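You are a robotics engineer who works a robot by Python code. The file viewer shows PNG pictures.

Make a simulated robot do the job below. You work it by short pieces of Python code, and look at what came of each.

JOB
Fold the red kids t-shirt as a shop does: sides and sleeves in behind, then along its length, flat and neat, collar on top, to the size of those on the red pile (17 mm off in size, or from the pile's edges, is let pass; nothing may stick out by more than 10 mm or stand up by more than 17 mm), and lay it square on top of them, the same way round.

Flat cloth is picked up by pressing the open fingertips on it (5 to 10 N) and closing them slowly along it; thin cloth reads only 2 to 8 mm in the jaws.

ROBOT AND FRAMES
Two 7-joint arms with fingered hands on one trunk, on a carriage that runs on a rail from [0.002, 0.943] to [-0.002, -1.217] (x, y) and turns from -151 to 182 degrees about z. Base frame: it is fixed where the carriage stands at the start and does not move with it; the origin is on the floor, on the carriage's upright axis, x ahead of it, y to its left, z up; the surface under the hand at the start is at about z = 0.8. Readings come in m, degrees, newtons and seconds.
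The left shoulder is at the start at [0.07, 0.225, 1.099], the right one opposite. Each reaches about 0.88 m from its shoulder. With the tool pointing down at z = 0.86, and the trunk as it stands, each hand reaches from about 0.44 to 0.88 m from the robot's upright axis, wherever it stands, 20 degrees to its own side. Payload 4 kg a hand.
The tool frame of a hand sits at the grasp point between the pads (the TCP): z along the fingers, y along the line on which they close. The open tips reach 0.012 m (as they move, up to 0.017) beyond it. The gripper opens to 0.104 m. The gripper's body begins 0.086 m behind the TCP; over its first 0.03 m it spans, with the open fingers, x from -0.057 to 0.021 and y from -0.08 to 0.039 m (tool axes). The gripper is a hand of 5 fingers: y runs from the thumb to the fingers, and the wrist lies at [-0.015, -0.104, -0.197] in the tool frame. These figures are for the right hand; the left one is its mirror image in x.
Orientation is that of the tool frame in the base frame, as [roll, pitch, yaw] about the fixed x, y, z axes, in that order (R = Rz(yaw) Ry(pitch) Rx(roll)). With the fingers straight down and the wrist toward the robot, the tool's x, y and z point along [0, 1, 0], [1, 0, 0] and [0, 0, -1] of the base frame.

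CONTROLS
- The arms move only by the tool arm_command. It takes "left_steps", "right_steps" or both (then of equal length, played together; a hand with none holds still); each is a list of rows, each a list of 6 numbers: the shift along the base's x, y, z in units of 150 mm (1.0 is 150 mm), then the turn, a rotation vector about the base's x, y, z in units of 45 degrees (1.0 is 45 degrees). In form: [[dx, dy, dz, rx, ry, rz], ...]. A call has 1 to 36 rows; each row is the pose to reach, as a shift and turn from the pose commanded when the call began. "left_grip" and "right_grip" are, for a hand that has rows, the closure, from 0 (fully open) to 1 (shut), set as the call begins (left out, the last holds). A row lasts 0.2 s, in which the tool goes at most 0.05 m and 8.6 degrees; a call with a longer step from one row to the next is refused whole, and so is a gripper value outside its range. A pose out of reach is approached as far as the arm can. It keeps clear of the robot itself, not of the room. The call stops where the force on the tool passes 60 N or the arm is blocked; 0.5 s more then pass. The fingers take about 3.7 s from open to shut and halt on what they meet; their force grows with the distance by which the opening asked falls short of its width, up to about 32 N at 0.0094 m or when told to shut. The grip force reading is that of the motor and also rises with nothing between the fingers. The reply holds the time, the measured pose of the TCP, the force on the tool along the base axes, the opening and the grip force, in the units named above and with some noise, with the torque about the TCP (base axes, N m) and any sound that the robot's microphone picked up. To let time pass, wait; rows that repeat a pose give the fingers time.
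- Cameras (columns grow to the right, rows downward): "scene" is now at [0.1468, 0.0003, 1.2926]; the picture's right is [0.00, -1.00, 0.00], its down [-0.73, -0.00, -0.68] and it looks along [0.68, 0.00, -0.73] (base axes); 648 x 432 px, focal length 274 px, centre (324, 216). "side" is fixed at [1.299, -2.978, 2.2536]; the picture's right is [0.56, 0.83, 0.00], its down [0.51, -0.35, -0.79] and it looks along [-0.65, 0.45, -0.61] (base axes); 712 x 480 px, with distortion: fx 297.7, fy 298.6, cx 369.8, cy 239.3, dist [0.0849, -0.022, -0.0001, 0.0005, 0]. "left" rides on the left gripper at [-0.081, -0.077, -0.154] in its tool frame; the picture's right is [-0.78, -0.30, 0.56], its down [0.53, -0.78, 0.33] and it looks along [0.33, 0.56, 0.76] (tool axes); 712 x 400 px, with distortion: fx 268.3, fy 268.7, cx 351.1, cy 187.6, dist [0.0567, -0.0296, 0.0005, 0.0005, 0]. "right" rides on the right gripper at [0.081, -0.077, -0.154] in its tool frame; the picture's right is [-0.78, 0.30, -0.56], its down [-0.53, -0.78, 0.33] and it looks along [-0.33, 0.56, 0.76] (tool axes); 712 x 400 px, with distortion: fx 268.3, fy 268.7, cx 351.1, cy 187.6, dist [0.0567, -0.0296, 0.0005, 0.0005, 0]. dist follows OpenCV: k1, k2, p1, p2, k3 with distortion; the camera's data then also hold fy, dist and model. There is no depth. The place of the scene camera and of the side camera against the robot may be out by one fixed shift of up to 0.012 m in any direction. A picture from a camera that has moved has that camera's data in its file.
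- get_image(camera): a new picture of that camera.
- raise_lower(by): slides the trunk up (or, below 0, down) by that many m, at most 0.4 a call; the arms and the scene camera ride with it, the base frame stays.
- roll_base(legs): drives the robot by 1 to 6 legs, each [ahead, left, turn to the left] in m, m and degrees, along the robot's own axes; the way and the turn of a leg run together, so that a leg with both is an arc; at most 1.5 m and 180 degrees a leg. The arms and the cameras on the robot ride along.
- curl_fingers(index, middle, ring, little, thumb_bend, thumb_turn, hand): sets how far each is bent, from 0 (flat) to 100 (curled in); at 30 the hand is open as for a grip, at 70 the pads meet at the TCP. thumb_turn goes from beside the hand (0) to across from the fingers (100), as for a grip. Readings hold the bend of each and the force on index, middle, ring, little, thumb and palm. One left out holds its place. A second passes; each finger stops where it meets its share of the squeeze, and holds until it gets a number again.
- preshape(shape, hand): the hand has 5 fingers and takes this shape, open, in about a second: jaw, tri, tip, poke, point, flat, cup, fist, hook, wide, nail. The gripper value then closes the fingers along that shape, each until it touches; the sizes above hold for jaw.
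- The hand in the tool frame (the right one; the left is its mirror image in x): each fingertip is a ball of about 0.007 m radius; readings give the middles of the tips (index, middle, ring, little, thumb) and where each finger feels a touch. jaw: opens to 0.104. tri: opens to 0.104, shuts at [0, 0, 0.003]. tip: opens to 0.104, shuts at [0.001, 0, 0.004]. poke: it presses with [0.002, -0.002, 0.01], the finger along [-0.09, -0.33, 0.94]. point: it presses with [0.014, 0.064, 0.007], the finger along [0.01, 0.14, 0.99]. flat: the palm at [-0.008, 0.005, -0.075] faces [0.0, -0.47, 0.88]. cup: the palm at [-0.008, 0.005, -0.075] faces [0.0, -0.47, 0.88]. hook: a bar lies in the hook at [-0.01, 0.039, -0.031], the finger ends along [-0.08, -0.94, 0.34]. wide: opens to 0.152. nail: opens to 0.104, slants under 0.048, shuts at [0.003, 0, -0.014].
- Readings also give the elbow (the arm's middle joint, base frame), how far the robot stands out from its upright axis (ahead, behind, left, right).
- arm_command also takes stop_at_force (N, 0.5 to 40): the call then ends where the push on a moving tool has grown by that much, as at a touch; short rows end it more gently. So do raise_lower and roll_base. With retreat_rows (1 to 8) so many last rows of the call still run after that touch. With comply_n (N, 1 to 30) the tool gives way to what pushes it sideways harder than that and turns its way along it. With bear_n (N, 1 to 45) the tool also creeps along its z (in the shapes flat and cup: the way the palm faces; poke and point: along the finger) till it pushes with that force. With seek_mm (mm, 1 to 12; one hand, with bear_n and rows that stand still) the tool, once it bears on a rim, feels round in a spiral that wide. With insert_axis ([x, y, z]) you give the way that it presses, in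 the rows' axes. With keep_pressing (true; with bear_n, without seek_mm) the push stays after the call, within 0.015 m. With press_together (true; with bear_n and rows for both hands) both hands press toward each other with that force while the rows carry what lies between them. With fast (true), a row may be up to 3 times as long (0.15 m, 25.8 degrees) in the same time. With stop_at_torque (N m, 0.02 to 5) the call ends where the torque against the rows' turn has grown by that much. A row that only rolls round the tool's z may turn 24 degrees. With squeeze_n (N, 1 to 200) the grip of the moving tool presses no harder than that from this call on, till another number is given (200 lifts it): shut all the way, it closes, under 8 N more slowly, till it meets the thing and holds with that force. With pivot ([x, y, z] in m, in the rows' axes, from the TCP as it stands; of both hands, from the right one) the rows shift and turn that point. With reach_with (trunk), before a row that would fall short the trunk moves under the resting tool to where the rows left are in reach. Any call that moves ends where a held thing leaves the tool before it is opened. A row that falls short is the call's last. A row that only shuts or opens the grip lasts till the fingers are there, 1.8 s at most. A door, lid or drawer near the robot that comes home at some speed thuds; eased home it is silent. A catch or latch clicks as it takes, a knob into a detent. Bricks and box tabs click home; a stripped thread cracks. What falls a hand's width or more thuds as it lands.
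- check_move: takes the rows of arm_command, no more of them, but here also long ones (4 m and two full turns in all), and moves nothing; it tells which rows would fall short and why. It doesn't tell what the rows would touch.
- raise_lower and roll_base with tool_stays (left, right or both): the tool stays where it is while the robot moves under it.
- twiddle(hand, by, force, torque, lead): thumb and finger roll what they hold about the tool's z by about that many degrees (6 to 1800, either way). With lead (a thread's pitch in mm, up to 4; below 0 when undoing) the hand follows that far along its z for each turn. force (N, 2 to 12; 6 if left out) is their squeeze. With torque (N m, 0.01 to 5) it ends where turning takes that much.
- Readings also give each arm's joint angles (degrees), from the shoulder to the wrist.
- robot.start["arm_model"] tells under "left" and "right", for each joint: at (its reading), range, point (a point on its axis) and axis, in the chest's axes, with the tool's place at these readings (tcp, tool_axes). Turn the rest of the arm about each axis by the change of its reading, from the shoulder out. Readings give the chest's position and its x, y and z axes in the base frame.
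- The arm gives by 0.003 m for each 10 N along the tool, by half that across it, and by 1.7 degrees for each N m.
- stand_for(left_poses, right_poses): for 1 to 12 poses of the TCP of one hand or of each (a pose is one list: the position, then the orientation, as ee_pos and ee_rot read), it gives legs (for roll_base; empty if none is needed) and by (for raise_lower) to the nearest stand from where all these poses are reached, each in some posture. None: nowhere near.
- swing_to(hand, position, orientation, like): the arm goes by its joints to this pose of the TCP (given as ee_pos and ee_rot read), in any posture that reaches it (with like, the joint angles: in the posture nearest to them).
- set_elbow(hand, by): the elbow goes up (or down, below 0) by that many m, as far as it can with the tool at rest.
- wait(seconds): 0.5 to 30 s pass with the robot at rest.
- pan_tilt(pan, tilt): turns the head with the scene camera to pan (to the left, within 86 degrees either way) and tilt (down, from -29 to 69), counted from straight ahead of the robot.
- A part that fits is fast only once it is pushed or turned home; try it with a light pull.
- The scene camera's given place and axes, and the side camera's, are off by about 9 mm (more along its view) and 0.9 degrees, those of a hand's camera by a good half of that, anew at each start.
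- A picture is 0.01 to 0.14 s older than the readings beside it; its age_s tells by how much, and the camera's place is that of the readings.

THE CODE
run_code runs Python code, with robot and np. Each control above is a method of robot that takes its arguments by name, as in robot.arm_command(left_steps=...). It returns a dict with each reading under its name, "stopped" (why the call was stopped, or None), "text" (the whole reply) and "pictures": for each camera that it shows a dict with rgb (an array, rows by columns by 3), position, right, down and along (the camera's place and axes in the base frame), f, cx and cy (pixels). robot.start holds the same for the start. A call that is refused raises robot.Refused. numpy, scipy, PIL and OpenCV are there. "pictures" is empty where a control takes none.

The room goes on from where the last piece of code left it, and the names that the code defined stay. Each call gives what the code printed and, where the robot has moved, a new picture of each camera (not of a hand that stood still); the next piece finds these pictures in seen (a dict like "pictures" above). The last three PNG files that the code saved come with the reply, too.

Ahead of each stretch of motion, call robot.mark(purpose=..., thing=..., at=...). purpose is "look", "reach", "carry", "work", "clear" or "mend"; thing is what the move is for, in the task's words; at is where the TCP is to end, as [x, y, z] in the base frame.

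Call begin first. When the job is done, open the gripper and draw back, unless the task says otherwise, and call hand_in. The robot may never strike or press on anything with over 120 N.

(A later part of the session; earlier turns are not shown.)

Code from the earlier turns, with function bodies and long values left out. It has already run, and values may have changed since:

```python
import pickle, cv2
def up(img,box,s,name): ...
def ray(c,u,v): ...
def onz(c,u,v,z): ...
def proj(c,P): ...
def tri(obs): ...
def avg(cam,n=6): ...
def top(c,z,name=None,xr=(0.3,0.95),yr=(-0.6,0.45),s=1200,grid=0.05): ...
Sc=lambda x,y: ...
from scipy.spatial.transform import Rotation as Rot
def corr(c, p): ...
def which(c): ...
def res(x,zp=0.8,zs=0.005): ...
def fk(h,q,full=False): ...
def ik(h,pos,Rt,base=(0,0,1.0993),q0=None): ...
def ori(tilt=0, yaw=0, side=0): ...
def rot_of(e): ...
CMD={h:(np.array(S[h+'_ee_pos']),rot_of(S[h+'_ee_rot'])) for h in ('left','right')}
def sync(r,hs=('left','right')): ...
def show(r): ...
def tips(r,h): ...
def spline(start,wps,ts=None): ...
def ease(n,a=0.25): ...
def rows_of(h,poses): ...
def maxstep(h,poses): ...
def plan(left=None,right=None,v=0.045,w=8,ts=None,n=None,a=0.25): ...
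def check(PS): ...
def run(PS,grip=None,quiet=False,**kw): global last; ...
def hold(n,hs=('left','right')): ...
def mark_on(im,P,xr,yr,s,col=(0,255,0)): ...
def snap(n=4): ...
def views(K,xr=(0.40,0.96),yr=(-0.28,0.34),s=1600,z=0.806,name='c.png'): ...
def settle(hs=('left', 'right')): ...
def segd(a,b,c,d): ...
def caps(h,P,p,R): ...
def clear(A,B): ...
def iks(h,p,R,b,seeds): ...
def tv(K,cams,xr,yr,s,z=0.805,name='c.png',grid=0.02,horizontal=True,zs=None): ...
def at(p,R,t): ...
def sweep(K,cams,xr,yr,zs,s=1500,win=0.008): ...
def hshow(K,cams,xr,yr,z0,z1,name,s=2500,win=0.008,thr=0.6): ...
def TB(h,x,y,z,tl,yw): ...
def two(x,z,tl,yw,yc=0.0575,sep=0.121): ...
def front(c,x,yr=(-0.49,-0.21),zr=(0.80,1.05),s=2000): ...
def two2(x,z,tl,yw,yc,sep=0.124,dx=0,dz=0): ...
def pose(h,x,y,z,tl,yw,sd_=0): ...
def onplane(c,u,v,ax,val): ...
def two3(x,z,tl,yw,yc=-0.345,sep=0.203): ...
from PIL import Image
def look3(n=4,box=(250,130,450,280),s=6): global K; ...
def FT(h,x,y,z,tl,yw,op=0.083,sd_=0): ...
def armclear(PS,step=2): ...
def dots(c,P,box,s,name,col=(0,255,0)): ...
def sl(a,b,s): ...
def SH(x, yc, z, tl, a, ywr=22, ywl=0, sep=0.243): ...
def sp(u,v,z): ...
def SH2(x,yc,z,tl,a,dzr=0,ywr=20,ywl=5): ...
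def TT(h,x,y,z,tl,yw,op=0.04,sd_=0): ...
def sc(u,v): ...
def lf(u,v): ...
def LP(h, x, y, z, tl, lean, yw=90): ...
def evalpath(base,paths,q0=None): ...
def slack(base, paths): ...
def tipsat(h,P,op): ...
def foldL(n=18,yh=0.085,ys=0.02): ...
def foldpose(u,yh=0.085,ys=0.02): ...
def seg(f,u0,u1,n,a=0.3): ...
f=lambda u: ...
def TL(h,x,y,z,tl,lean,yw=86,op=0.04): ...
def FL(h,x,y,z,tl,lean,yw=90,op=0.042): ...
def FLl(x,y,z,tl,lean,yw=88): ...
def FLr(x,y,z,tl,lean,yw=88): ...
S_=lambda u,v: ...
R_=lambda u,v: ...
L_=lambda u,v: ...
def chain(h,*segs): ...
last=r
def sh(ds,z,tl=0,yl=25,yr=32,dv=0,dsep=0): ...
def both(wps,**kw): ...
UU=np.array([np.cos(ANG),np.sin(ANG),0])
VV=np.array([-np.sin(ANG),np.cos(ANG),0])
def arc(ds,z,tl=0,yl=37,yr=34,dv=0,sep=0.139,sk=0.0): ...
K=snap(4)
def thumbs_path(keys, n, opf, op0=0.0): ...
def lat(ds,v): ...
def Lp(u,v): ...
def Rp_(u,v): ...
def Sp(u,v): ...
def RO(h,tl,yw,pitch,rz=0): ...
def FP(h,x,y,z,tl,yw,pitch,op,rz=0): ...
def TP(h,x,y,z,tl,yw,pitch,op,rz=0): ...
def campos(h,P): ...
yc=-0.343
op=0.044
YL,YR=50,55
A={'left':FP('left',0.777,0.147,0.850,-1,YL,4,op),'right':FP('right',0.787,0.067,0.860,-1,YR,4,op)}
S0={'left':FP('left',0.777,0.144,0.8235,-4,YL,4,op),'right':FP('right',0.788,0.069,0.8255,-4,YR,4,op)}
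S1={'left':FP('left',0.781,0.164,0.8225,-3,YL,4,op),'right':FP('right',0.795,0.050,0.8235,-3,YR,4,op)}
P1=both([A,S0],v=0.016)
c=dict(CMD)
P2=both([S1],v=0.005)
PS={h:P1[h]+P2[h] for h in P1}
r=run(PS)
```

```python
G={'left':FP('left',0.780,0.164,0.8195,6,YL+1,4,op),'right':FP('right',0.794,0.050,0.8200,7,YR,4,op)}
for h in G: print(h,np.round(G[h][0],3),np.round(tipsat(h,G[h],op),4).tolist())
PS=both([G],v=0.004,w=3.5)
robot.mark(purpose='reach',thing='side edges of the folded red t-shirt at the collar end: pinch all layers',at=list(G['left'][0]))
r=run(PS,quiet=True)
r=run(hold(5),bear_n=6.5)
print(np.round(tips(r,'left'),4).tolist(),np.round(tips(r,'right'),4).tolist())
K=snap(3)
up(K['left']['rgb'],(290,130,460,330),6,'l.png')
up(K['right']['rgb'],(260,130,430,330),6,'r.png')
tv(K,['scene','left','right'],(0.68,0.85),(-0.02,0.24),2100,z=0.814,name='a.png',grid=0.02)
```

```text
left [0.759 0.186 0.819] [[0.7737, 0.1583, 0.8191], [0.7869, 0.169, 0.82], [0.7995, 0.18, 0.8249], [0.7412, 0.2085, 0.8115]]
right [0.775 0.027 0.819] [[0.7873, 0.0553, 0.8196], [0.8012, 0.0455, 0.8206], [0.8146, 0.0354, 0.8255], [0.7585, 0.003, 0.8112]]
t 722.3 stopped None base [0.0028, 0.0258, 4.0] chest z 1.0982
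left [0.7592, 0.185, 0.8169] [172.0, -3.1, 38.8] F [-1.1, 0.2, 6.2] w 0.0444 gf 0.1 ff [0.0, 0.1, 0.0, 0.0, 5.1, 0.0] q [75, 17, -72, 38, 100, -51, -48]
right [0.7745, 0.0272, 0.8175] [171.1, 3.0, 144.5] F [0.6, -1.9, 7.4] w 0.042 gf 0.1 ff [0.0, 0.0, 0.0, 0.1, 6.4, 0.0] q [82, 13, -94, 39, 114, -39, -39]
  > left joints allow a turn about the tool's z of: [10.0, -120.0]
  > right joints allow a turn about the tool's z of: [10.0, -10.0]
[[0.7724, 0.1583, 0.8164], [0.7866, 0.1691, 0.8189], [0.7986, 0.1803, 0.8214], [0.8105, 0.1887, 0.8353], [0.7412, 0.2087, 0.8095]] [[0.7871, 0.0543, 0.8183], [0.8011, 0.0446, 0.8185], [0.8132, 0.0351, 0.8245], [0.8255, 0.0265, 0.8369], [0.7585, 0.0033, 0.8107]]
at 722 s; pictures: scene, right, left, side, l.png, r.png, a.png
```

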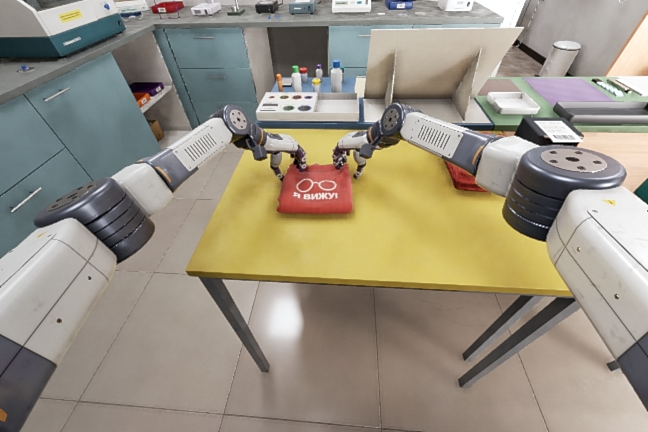

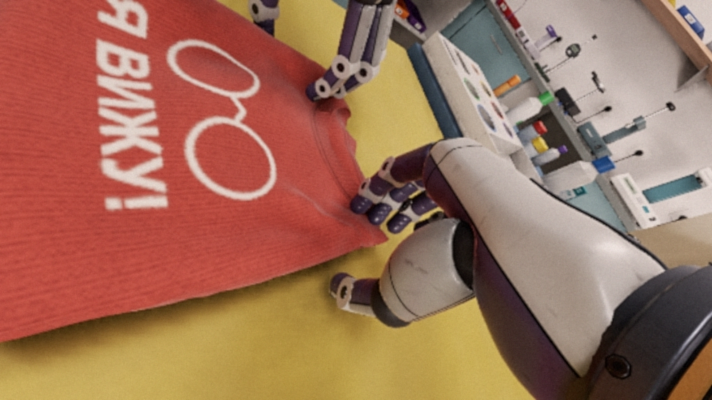

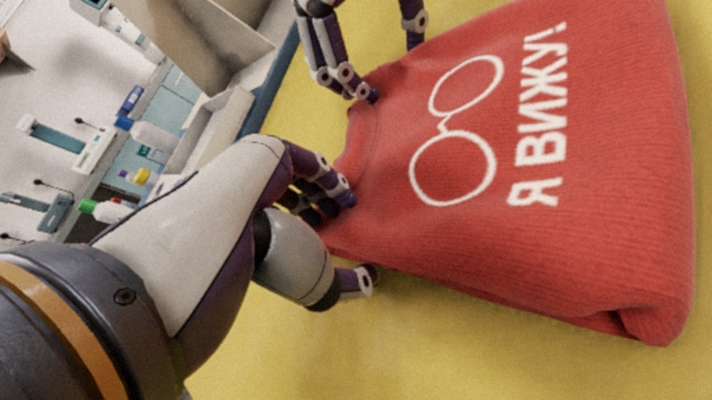

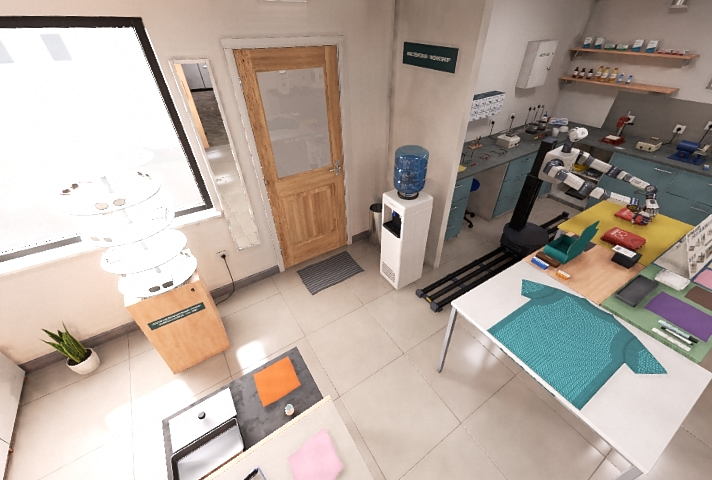

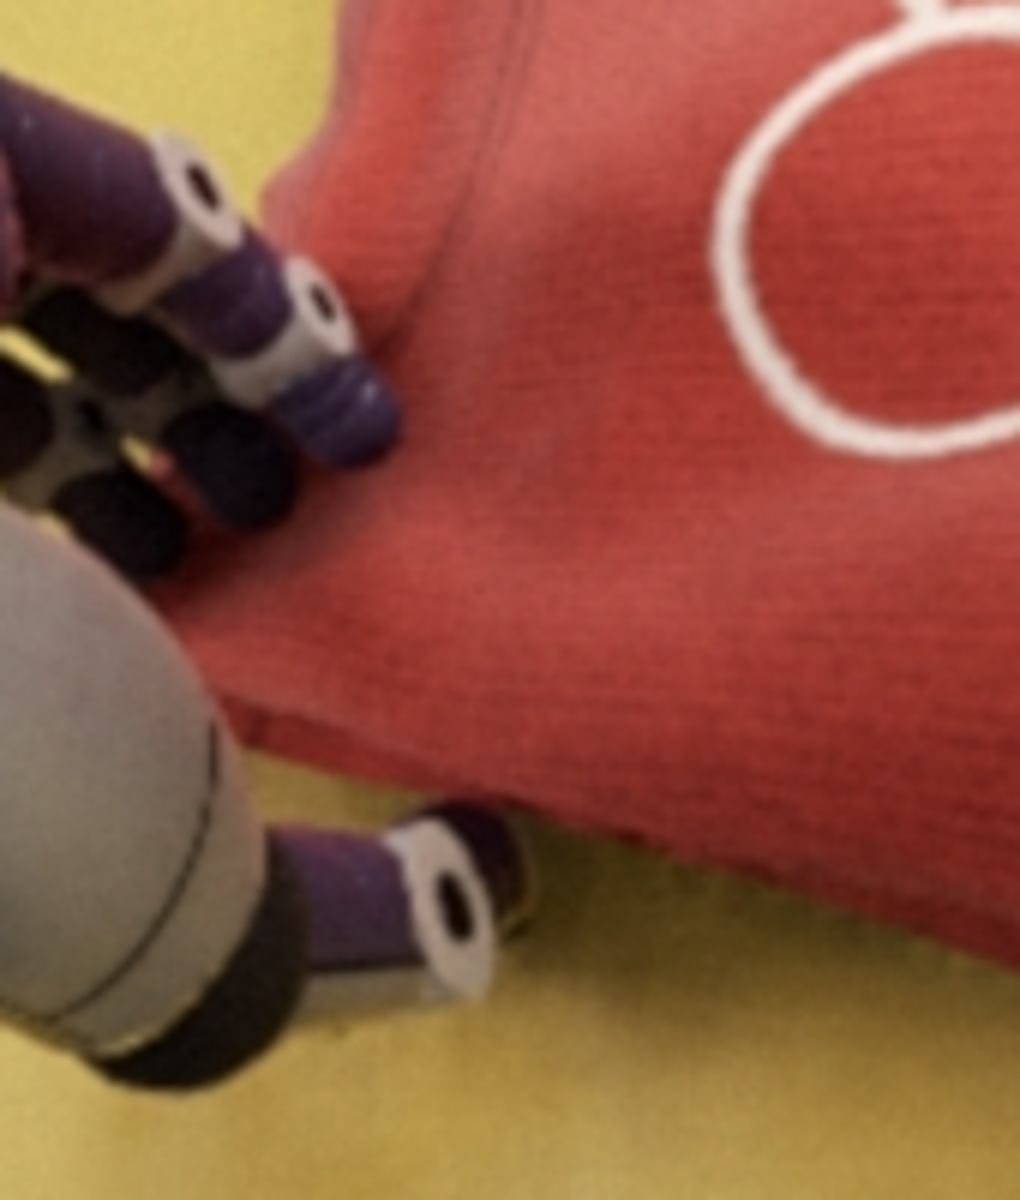

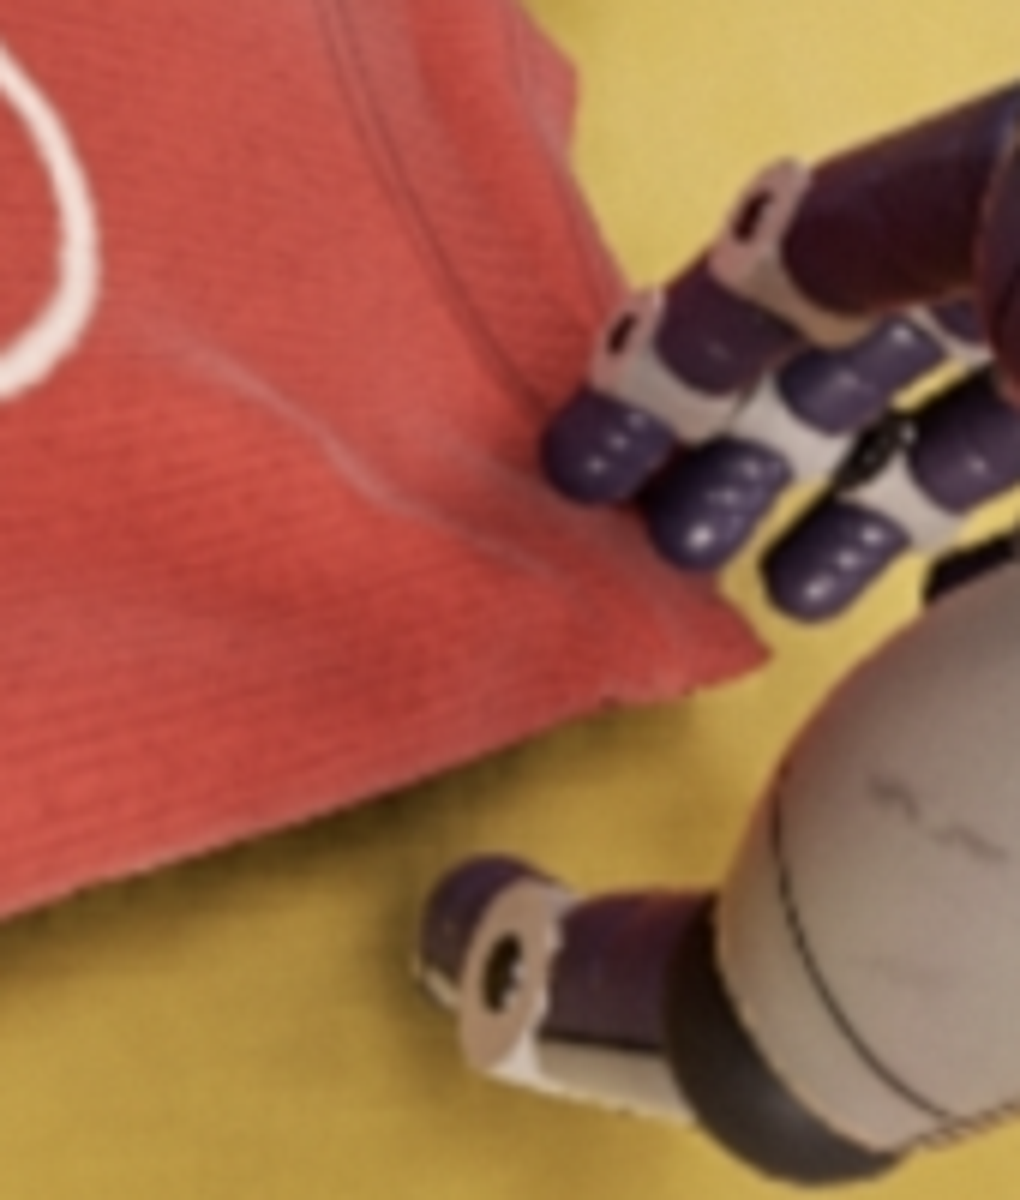

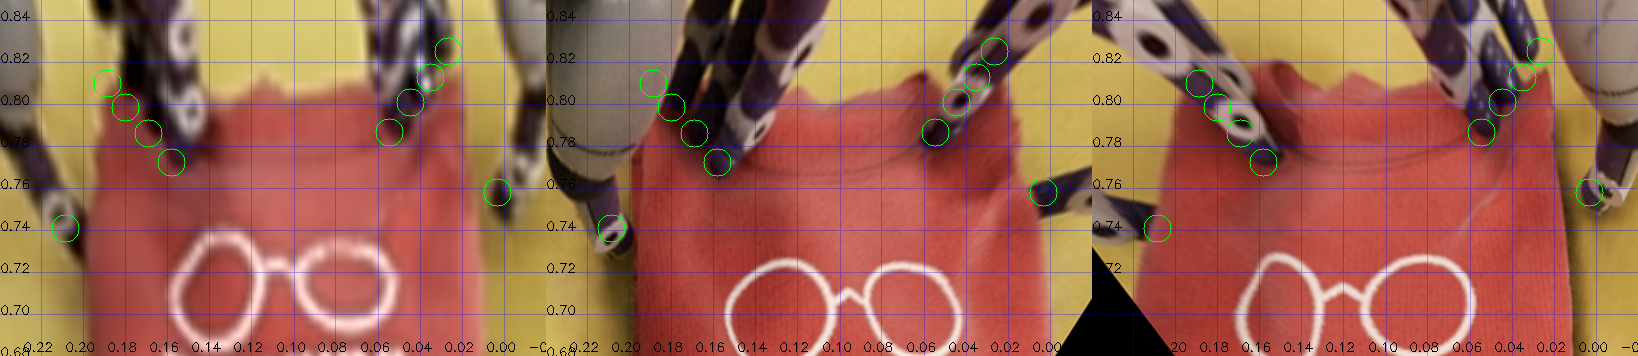

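```python
show(last); print({h:np.round(CMD[h][0],4) for h in CMD})
PS={}
for h,s,yw,tl in (('left',-1,YL+1,6),('right',1,YR,7)):
    p0=CMD[h][0].copy(); R0=CMD[h][1]
    dR=RO(h,tl+3,yw,4)*RO(h,tl,yw,4).inv()
    PS[h]=[]
    for i in range(1,11):
        f=min(1,(0.2*i+0.15)/1.55)
        PS[h].append((p0+s*VV*0.0155*f+UU*0.003*f,Rot.from_rotvec(dR.as_rotvec()*f)*R0))
print(armclear(PS))
r=run(PS,grip=1,bear_n=6.5)
print(np.round(tips(r,'left'),4).tolist(),np.round(tips(r,'right'),4).tolist())
look3(3,box=(250,120,400,240),s=8)
```

```text
t 722.3 stopped None base [0.0028, 0.0258, 4.0] chest z 1.0982
left [0.7592, 0.185, 0.8169] [172.0, -3.1, 38.8] F [-1.1, 0.2, 6.2] w 0.0444 gf 0.1 ff [0.0, 0.1, 0.0, 0.0, 5.1, 0.0] q [75, 17, -72, 38, 100, -51, -48]
right [0.7745, 0.0272, 0.8175] [171.1, 3.0, 144.5] F [0.6, -1.9, 7.4] w 0.042 gf 0.1 ff [0.0, 0.0, 0.0, 0.1, 6.4, 0.0] q [82, 13, -94, 39, 114, -39, -39]
  > left joints allow a turn about the tool's z of: [10.0, -120.0]
  > right joints allow a turn about the tool's z of: [10.0, -10.0]
{'left': array([0.7592, 0.185 , 0.8169]), 'right': array([0.7745, 0.0272, 0.8175])}
[np.float64(0.072), np.float64(0.065), np.float64(0.057), np.float64(0.05), np.float64(0.05), np.float64(0.05)]
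t 725.0 stopped None base [0.0028, 0.0258, 4.0] chest z 1.0981
left [0.7646, 0.1697, 0.8181] [168.4, -3.3, 39.0] F [1.2, 0.4, 7.1] w 0.0 gf 31.9 ff [0.0, 0.1, 0.1, 0.1, 0.0, 0.0] q [74, 16, -70, 38, 101, -48, -50]
right [0.7766, 0.044, 0.818] [167.7, 3.0, 144.8] F [1.4, -0.4, 6.5] w 0.0 gf 32.3 ff [0.1, 0.1, 0.1, 0.1, 0.2, 0.0] q [80, 12, -92, 39, 114, -36, -41]
  > left joints allow a turn about the tool's z of: [10.0, -20.0]
  > right joints allow a turn about the tool's z of: [10.0, -10.0]
[[0.7622, 0.1604, 0.8142], [0.7762, 0.1711, 0.8148], [0.7874, 0.186, 0.8191], [0.7973, 0.1962, 0.8326], [0.7592, 0.1769, 0.8124]] [[0.7755, 0.0553, 0.8141], [0.7927, 0.0437, 0.8159], [0.7994, 0.0276, 0.8198], [0.8105, 0.0192, 0.832], [0.7731, 0.0378, 0.8123]]
at 725 s; pictures: scene, right, left, side, a.png, l.png, r.png
```

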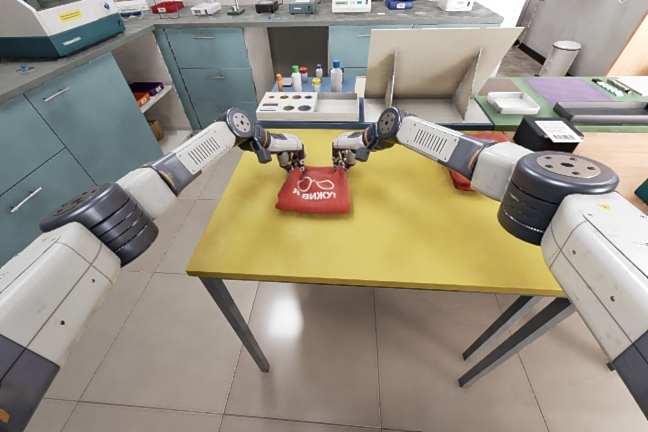

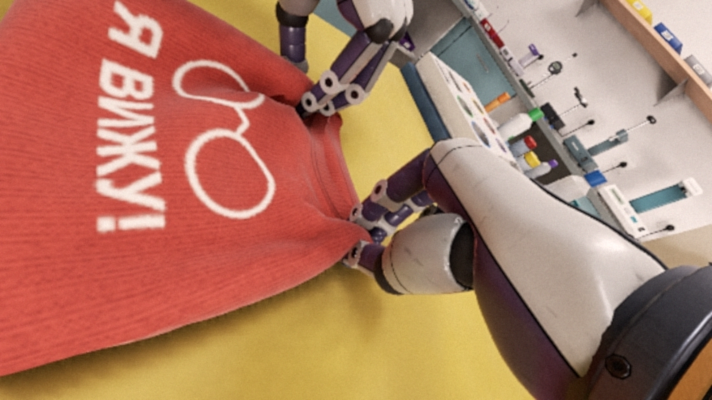

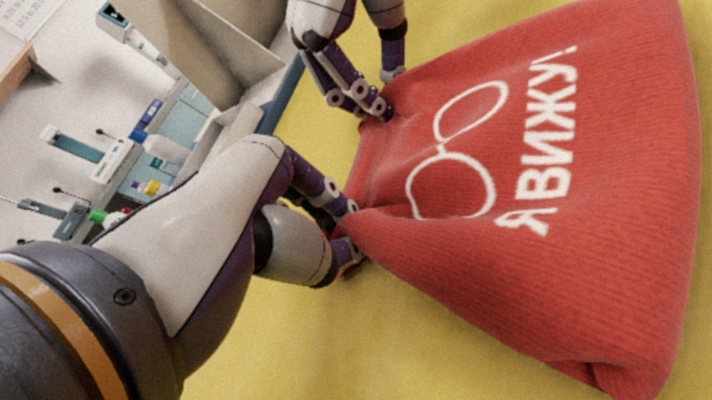

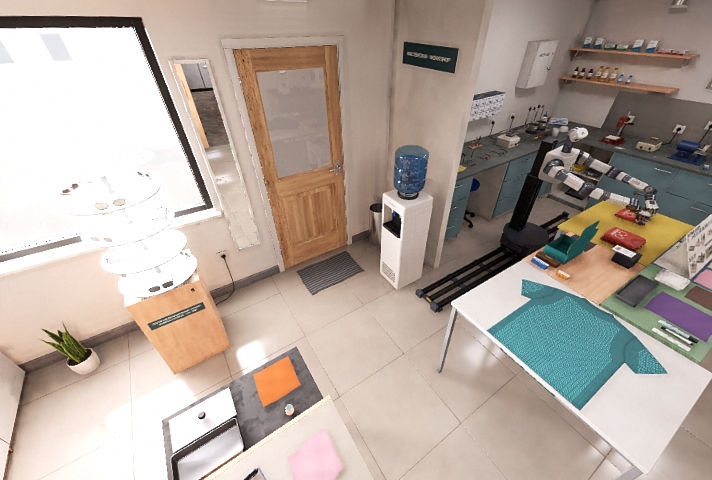

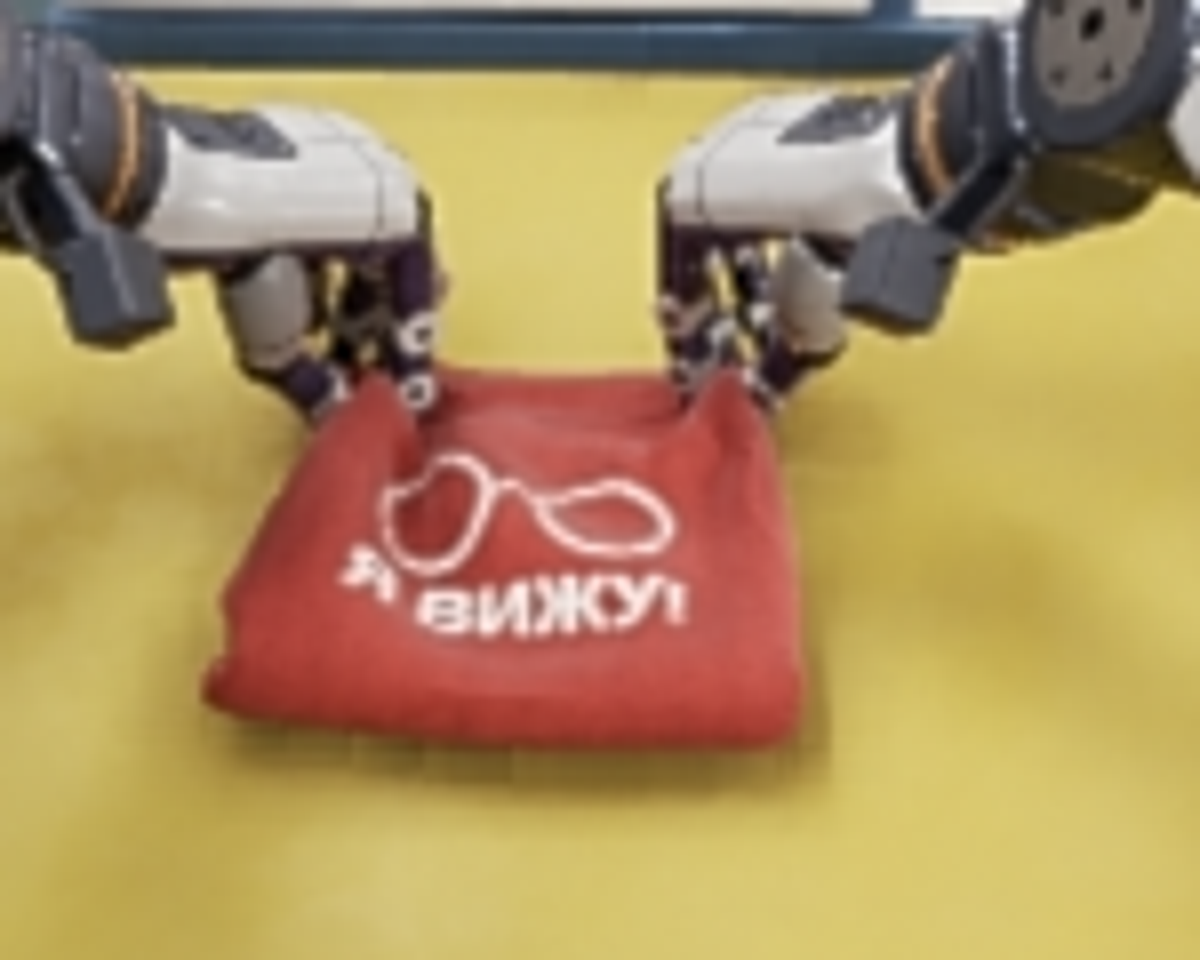

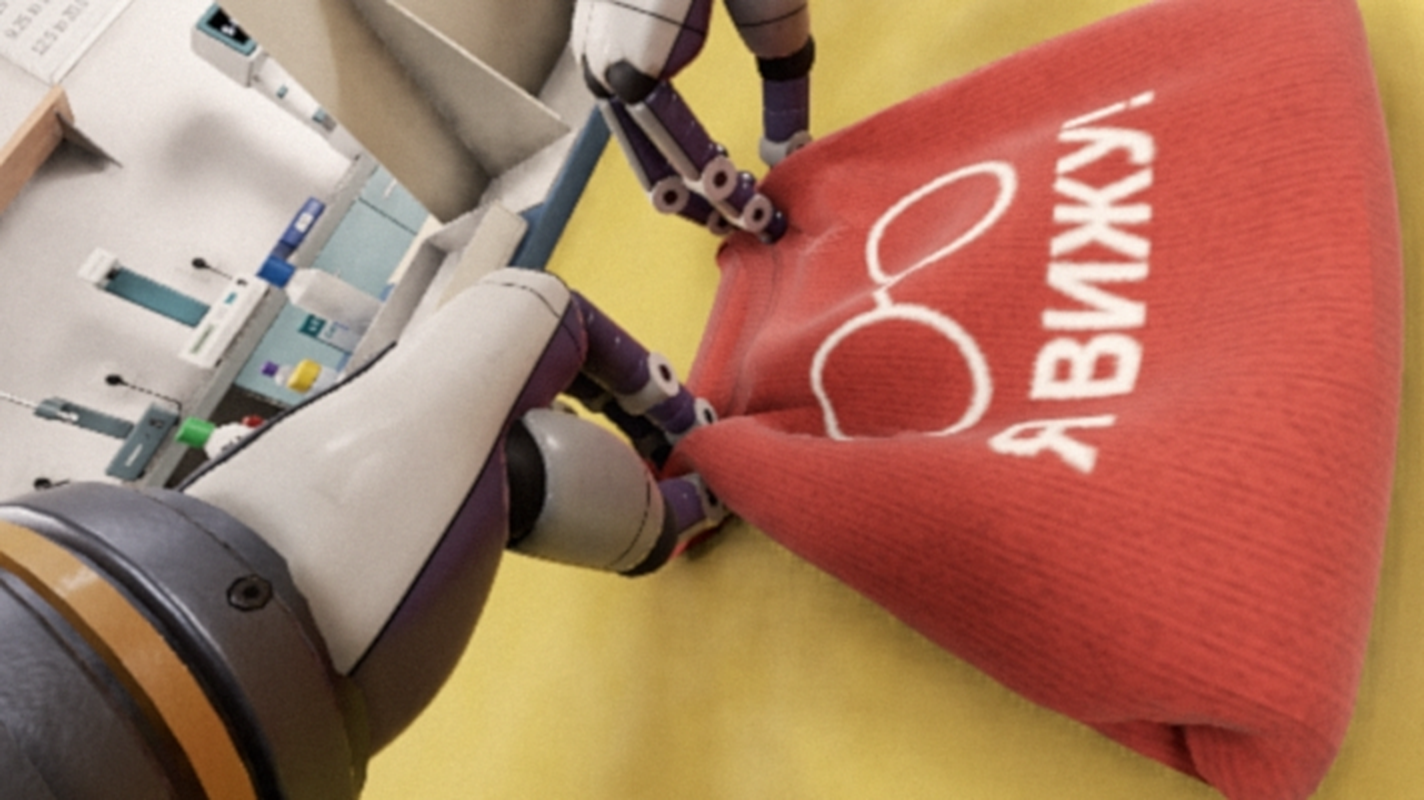

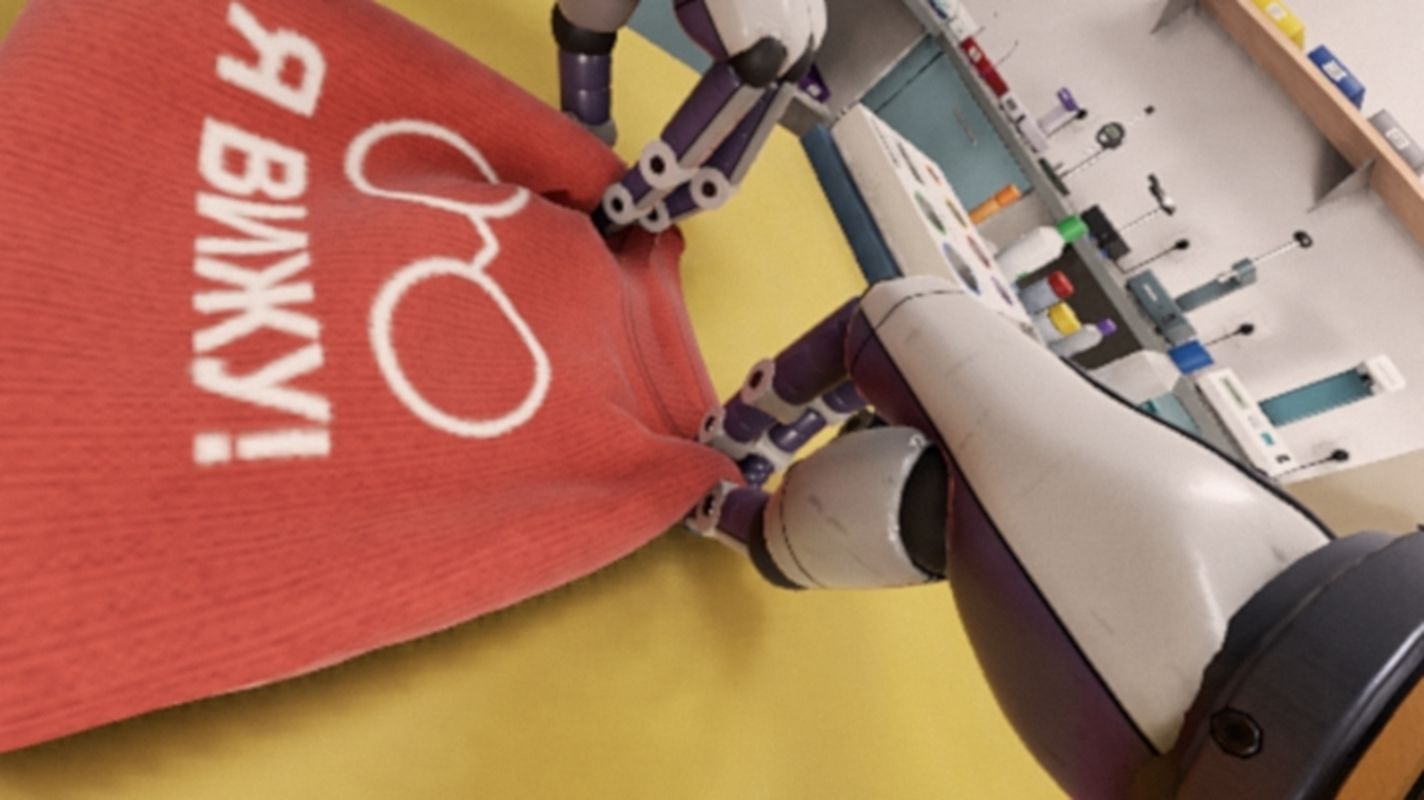

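```python
for h in CMD: CMD[h]=(CMD[h][0]-[0,0,0.002],CMD[h][1])
RZ=4.2
PC0={h:np.array(last[h+'_ee_pos']) for h in ('left','right')}
R0={h:CMD[h][1] for h in CMD}
def lift(ds,z,dp):
    Rd=Rot.from_rotvec(-VV*np.radians(dp))
    return {h:(PC0[h]*[1,1,0]+UU*ds+[0,0,z],Rd*R0[h]) for h in PC0}
PS=both([lift(-0.003,0.860,6)],v=0.010)
robot.mark(purpose='carry',thing='folded red t-shirt to the red pile',at=[0.884,-0.281,0.885])
r=run(PS); settle()
look3(3,box=(250,110,400,230),s=8)
```

```text
t 726.8 stopped None base [0.0028, 0.0258, 4.0] chest z 1.0981
left [0.7612, 0.1695, 0.8554] [165.5, -7.8, 39.2] F [0.1, -0.3, -0.1] w 0.0 gf 32.1 ff [0.0, 0.0, 0.0, 0.0, 0.0, 0.0] q [75, 22, -71, 52, 96, -44, -42]
right [0.7745, 0.0428, 0.8563] [164.2, 7.8, 144.2] F [0.8, -0.4, -0.1] w 0.0 gf 31.5 ff [0.1, 0.1, 0.0, 0.1, 0.1, 0.0] q [85, 18, -96, 53, 107, -29, -30]
  > left joints allow a turn about the tool's z of: [30.0, -10.0]
  > right joints allow a turn about the tool's z of: [0.0, -30.0]
at 727 s; pictures: scene, right, left, side, a.png, l.png, r.png
```

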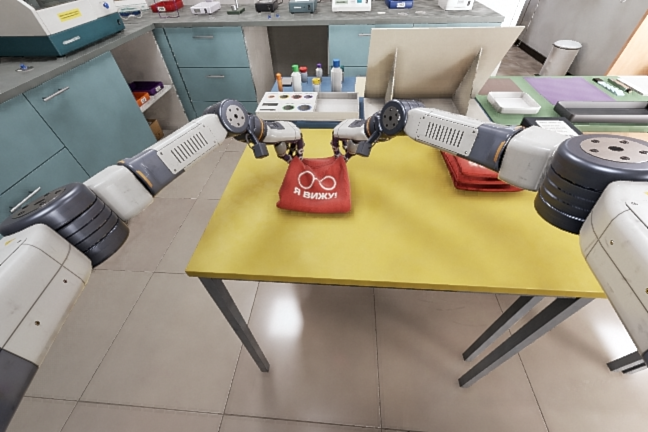

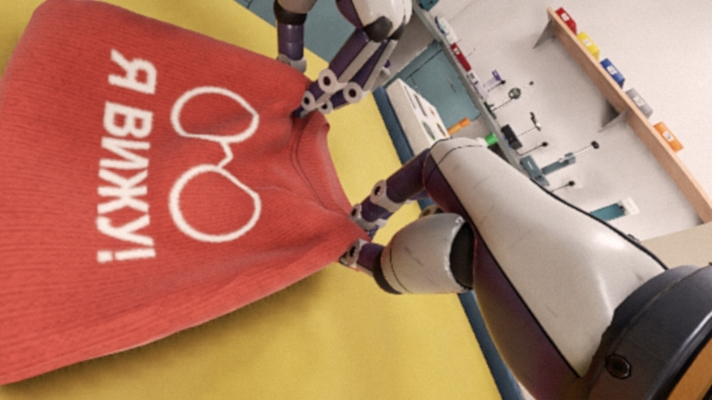

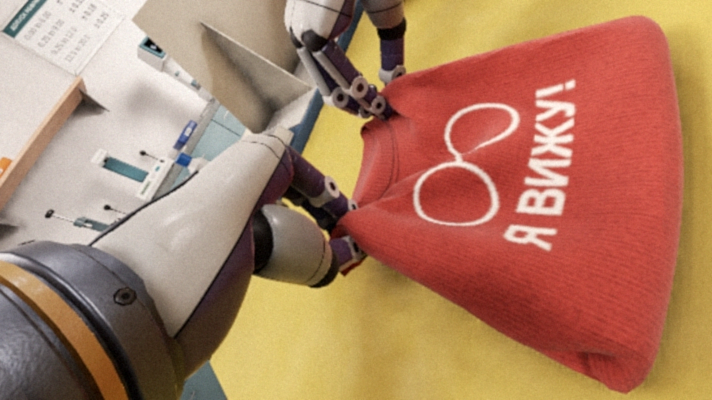

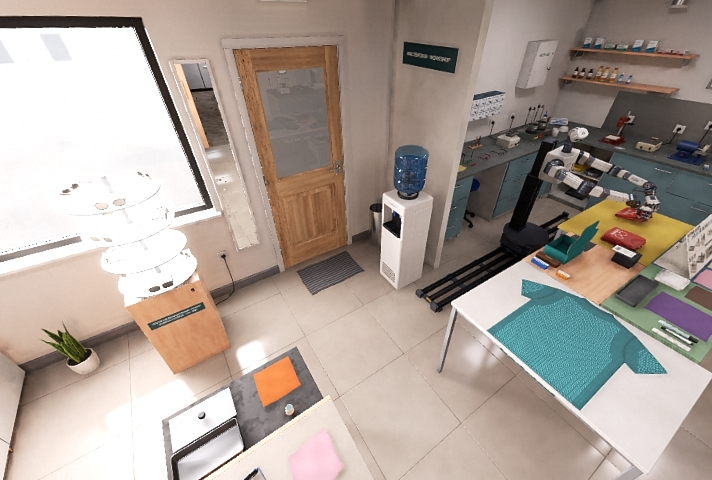

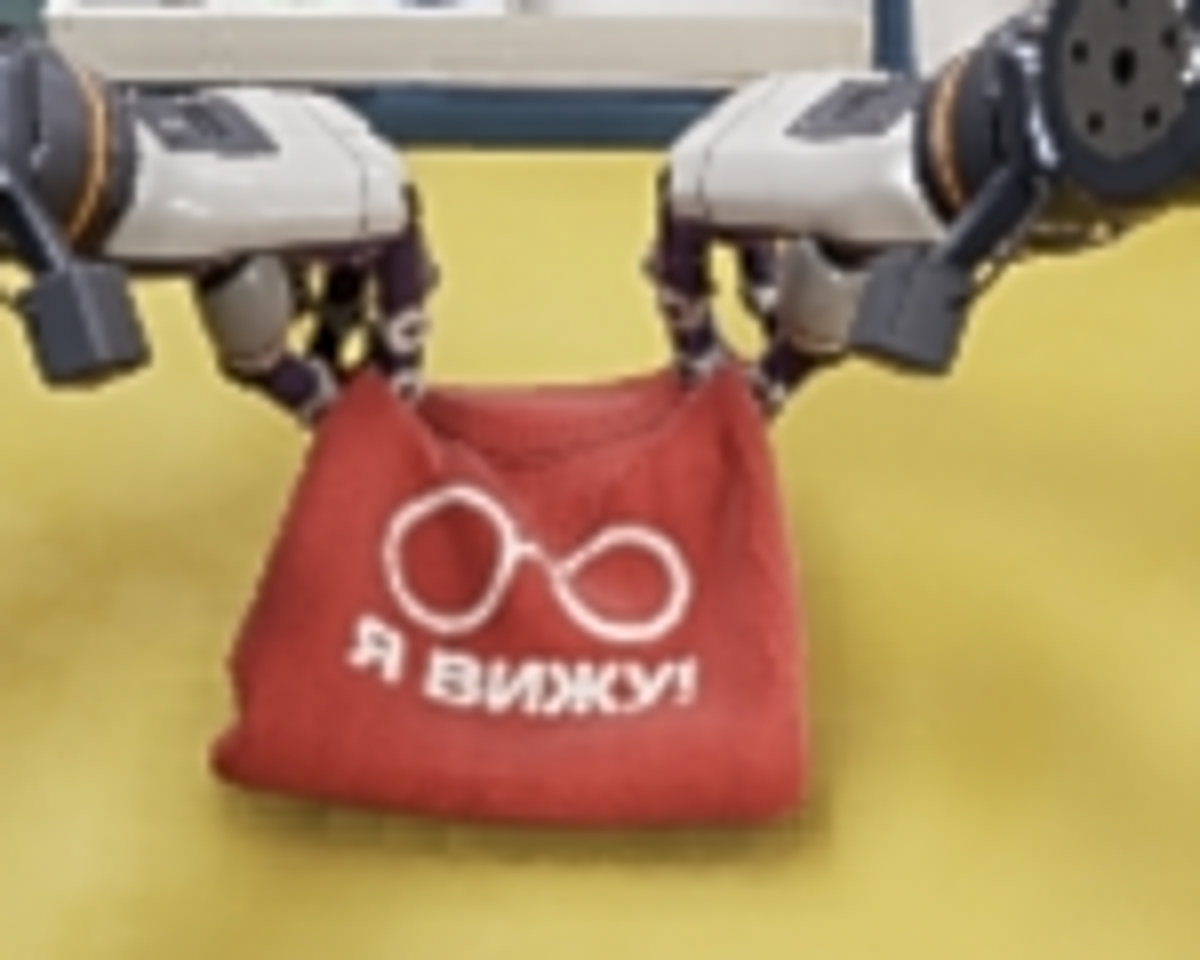

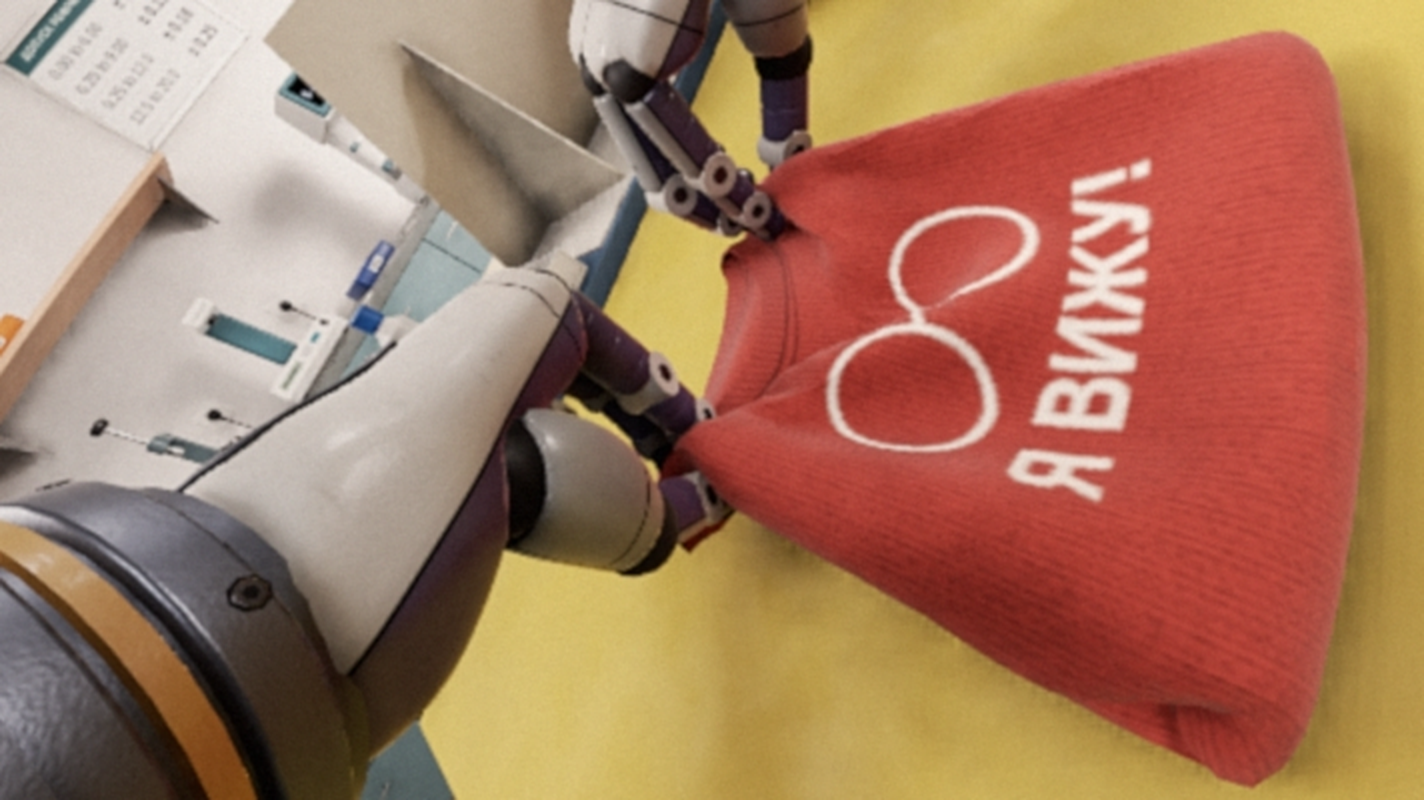

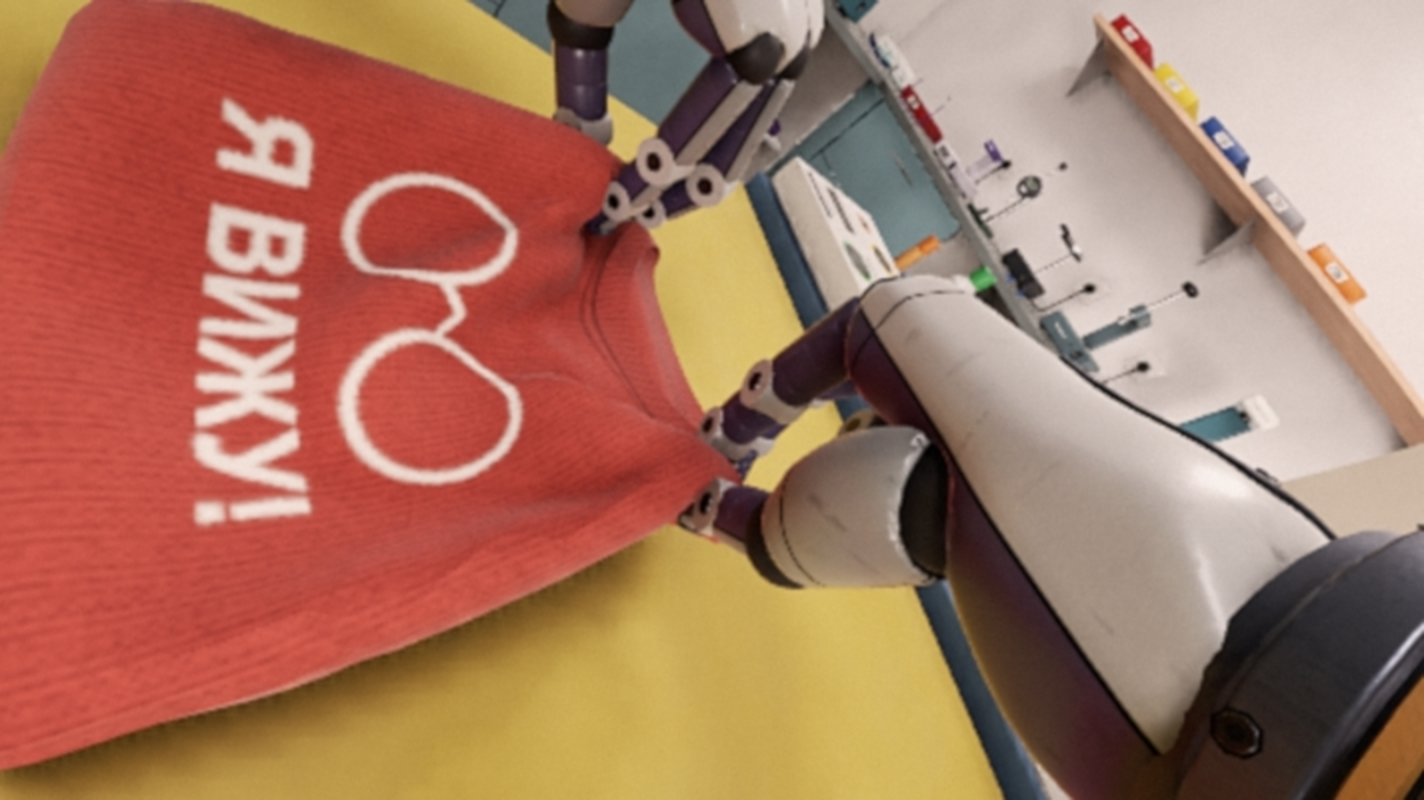

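```python
out=[]
for n,box in (('left',(280,150,460,330)),('right',(270,150,450,330))):
    c=K[n]; im=np.ascontiguousarray(c['rgb'].astype(np.uint8)); s=5
    big=cv2.resize(im[box[1]:box[3],box[0]:box[2]],None,fx=s,fy=s,interpolation=cv2.INTER_CUBIC)
    for P in ([0.79,0.19,0.807],[0.76,0.19,0.807],[0.73,0.19,0.807],[0.805,0.03,0.81],[0.77,0.027,0.81],[0.74,0.022,0.81],[0.80,0.11,0.808]):
        u,v=proj(c,np.array(P)); cv2.circle(big,(int((u-box[0])*s),int((v-box[1])*s)),7,(0,255,0),2)
    out.append(big)
Image.fromarray(np.hstack(out)).save('a.png')
acc=np.mean([robot.get_image(camera='side')['pictures']['side']['rgb'].astype(float) for _ in range(4)],0).astype(np.uint8); up(acc,(600,190,665,235),18,'c.png')
```

```text
at 727 s; pictures: a.png, c.png
```

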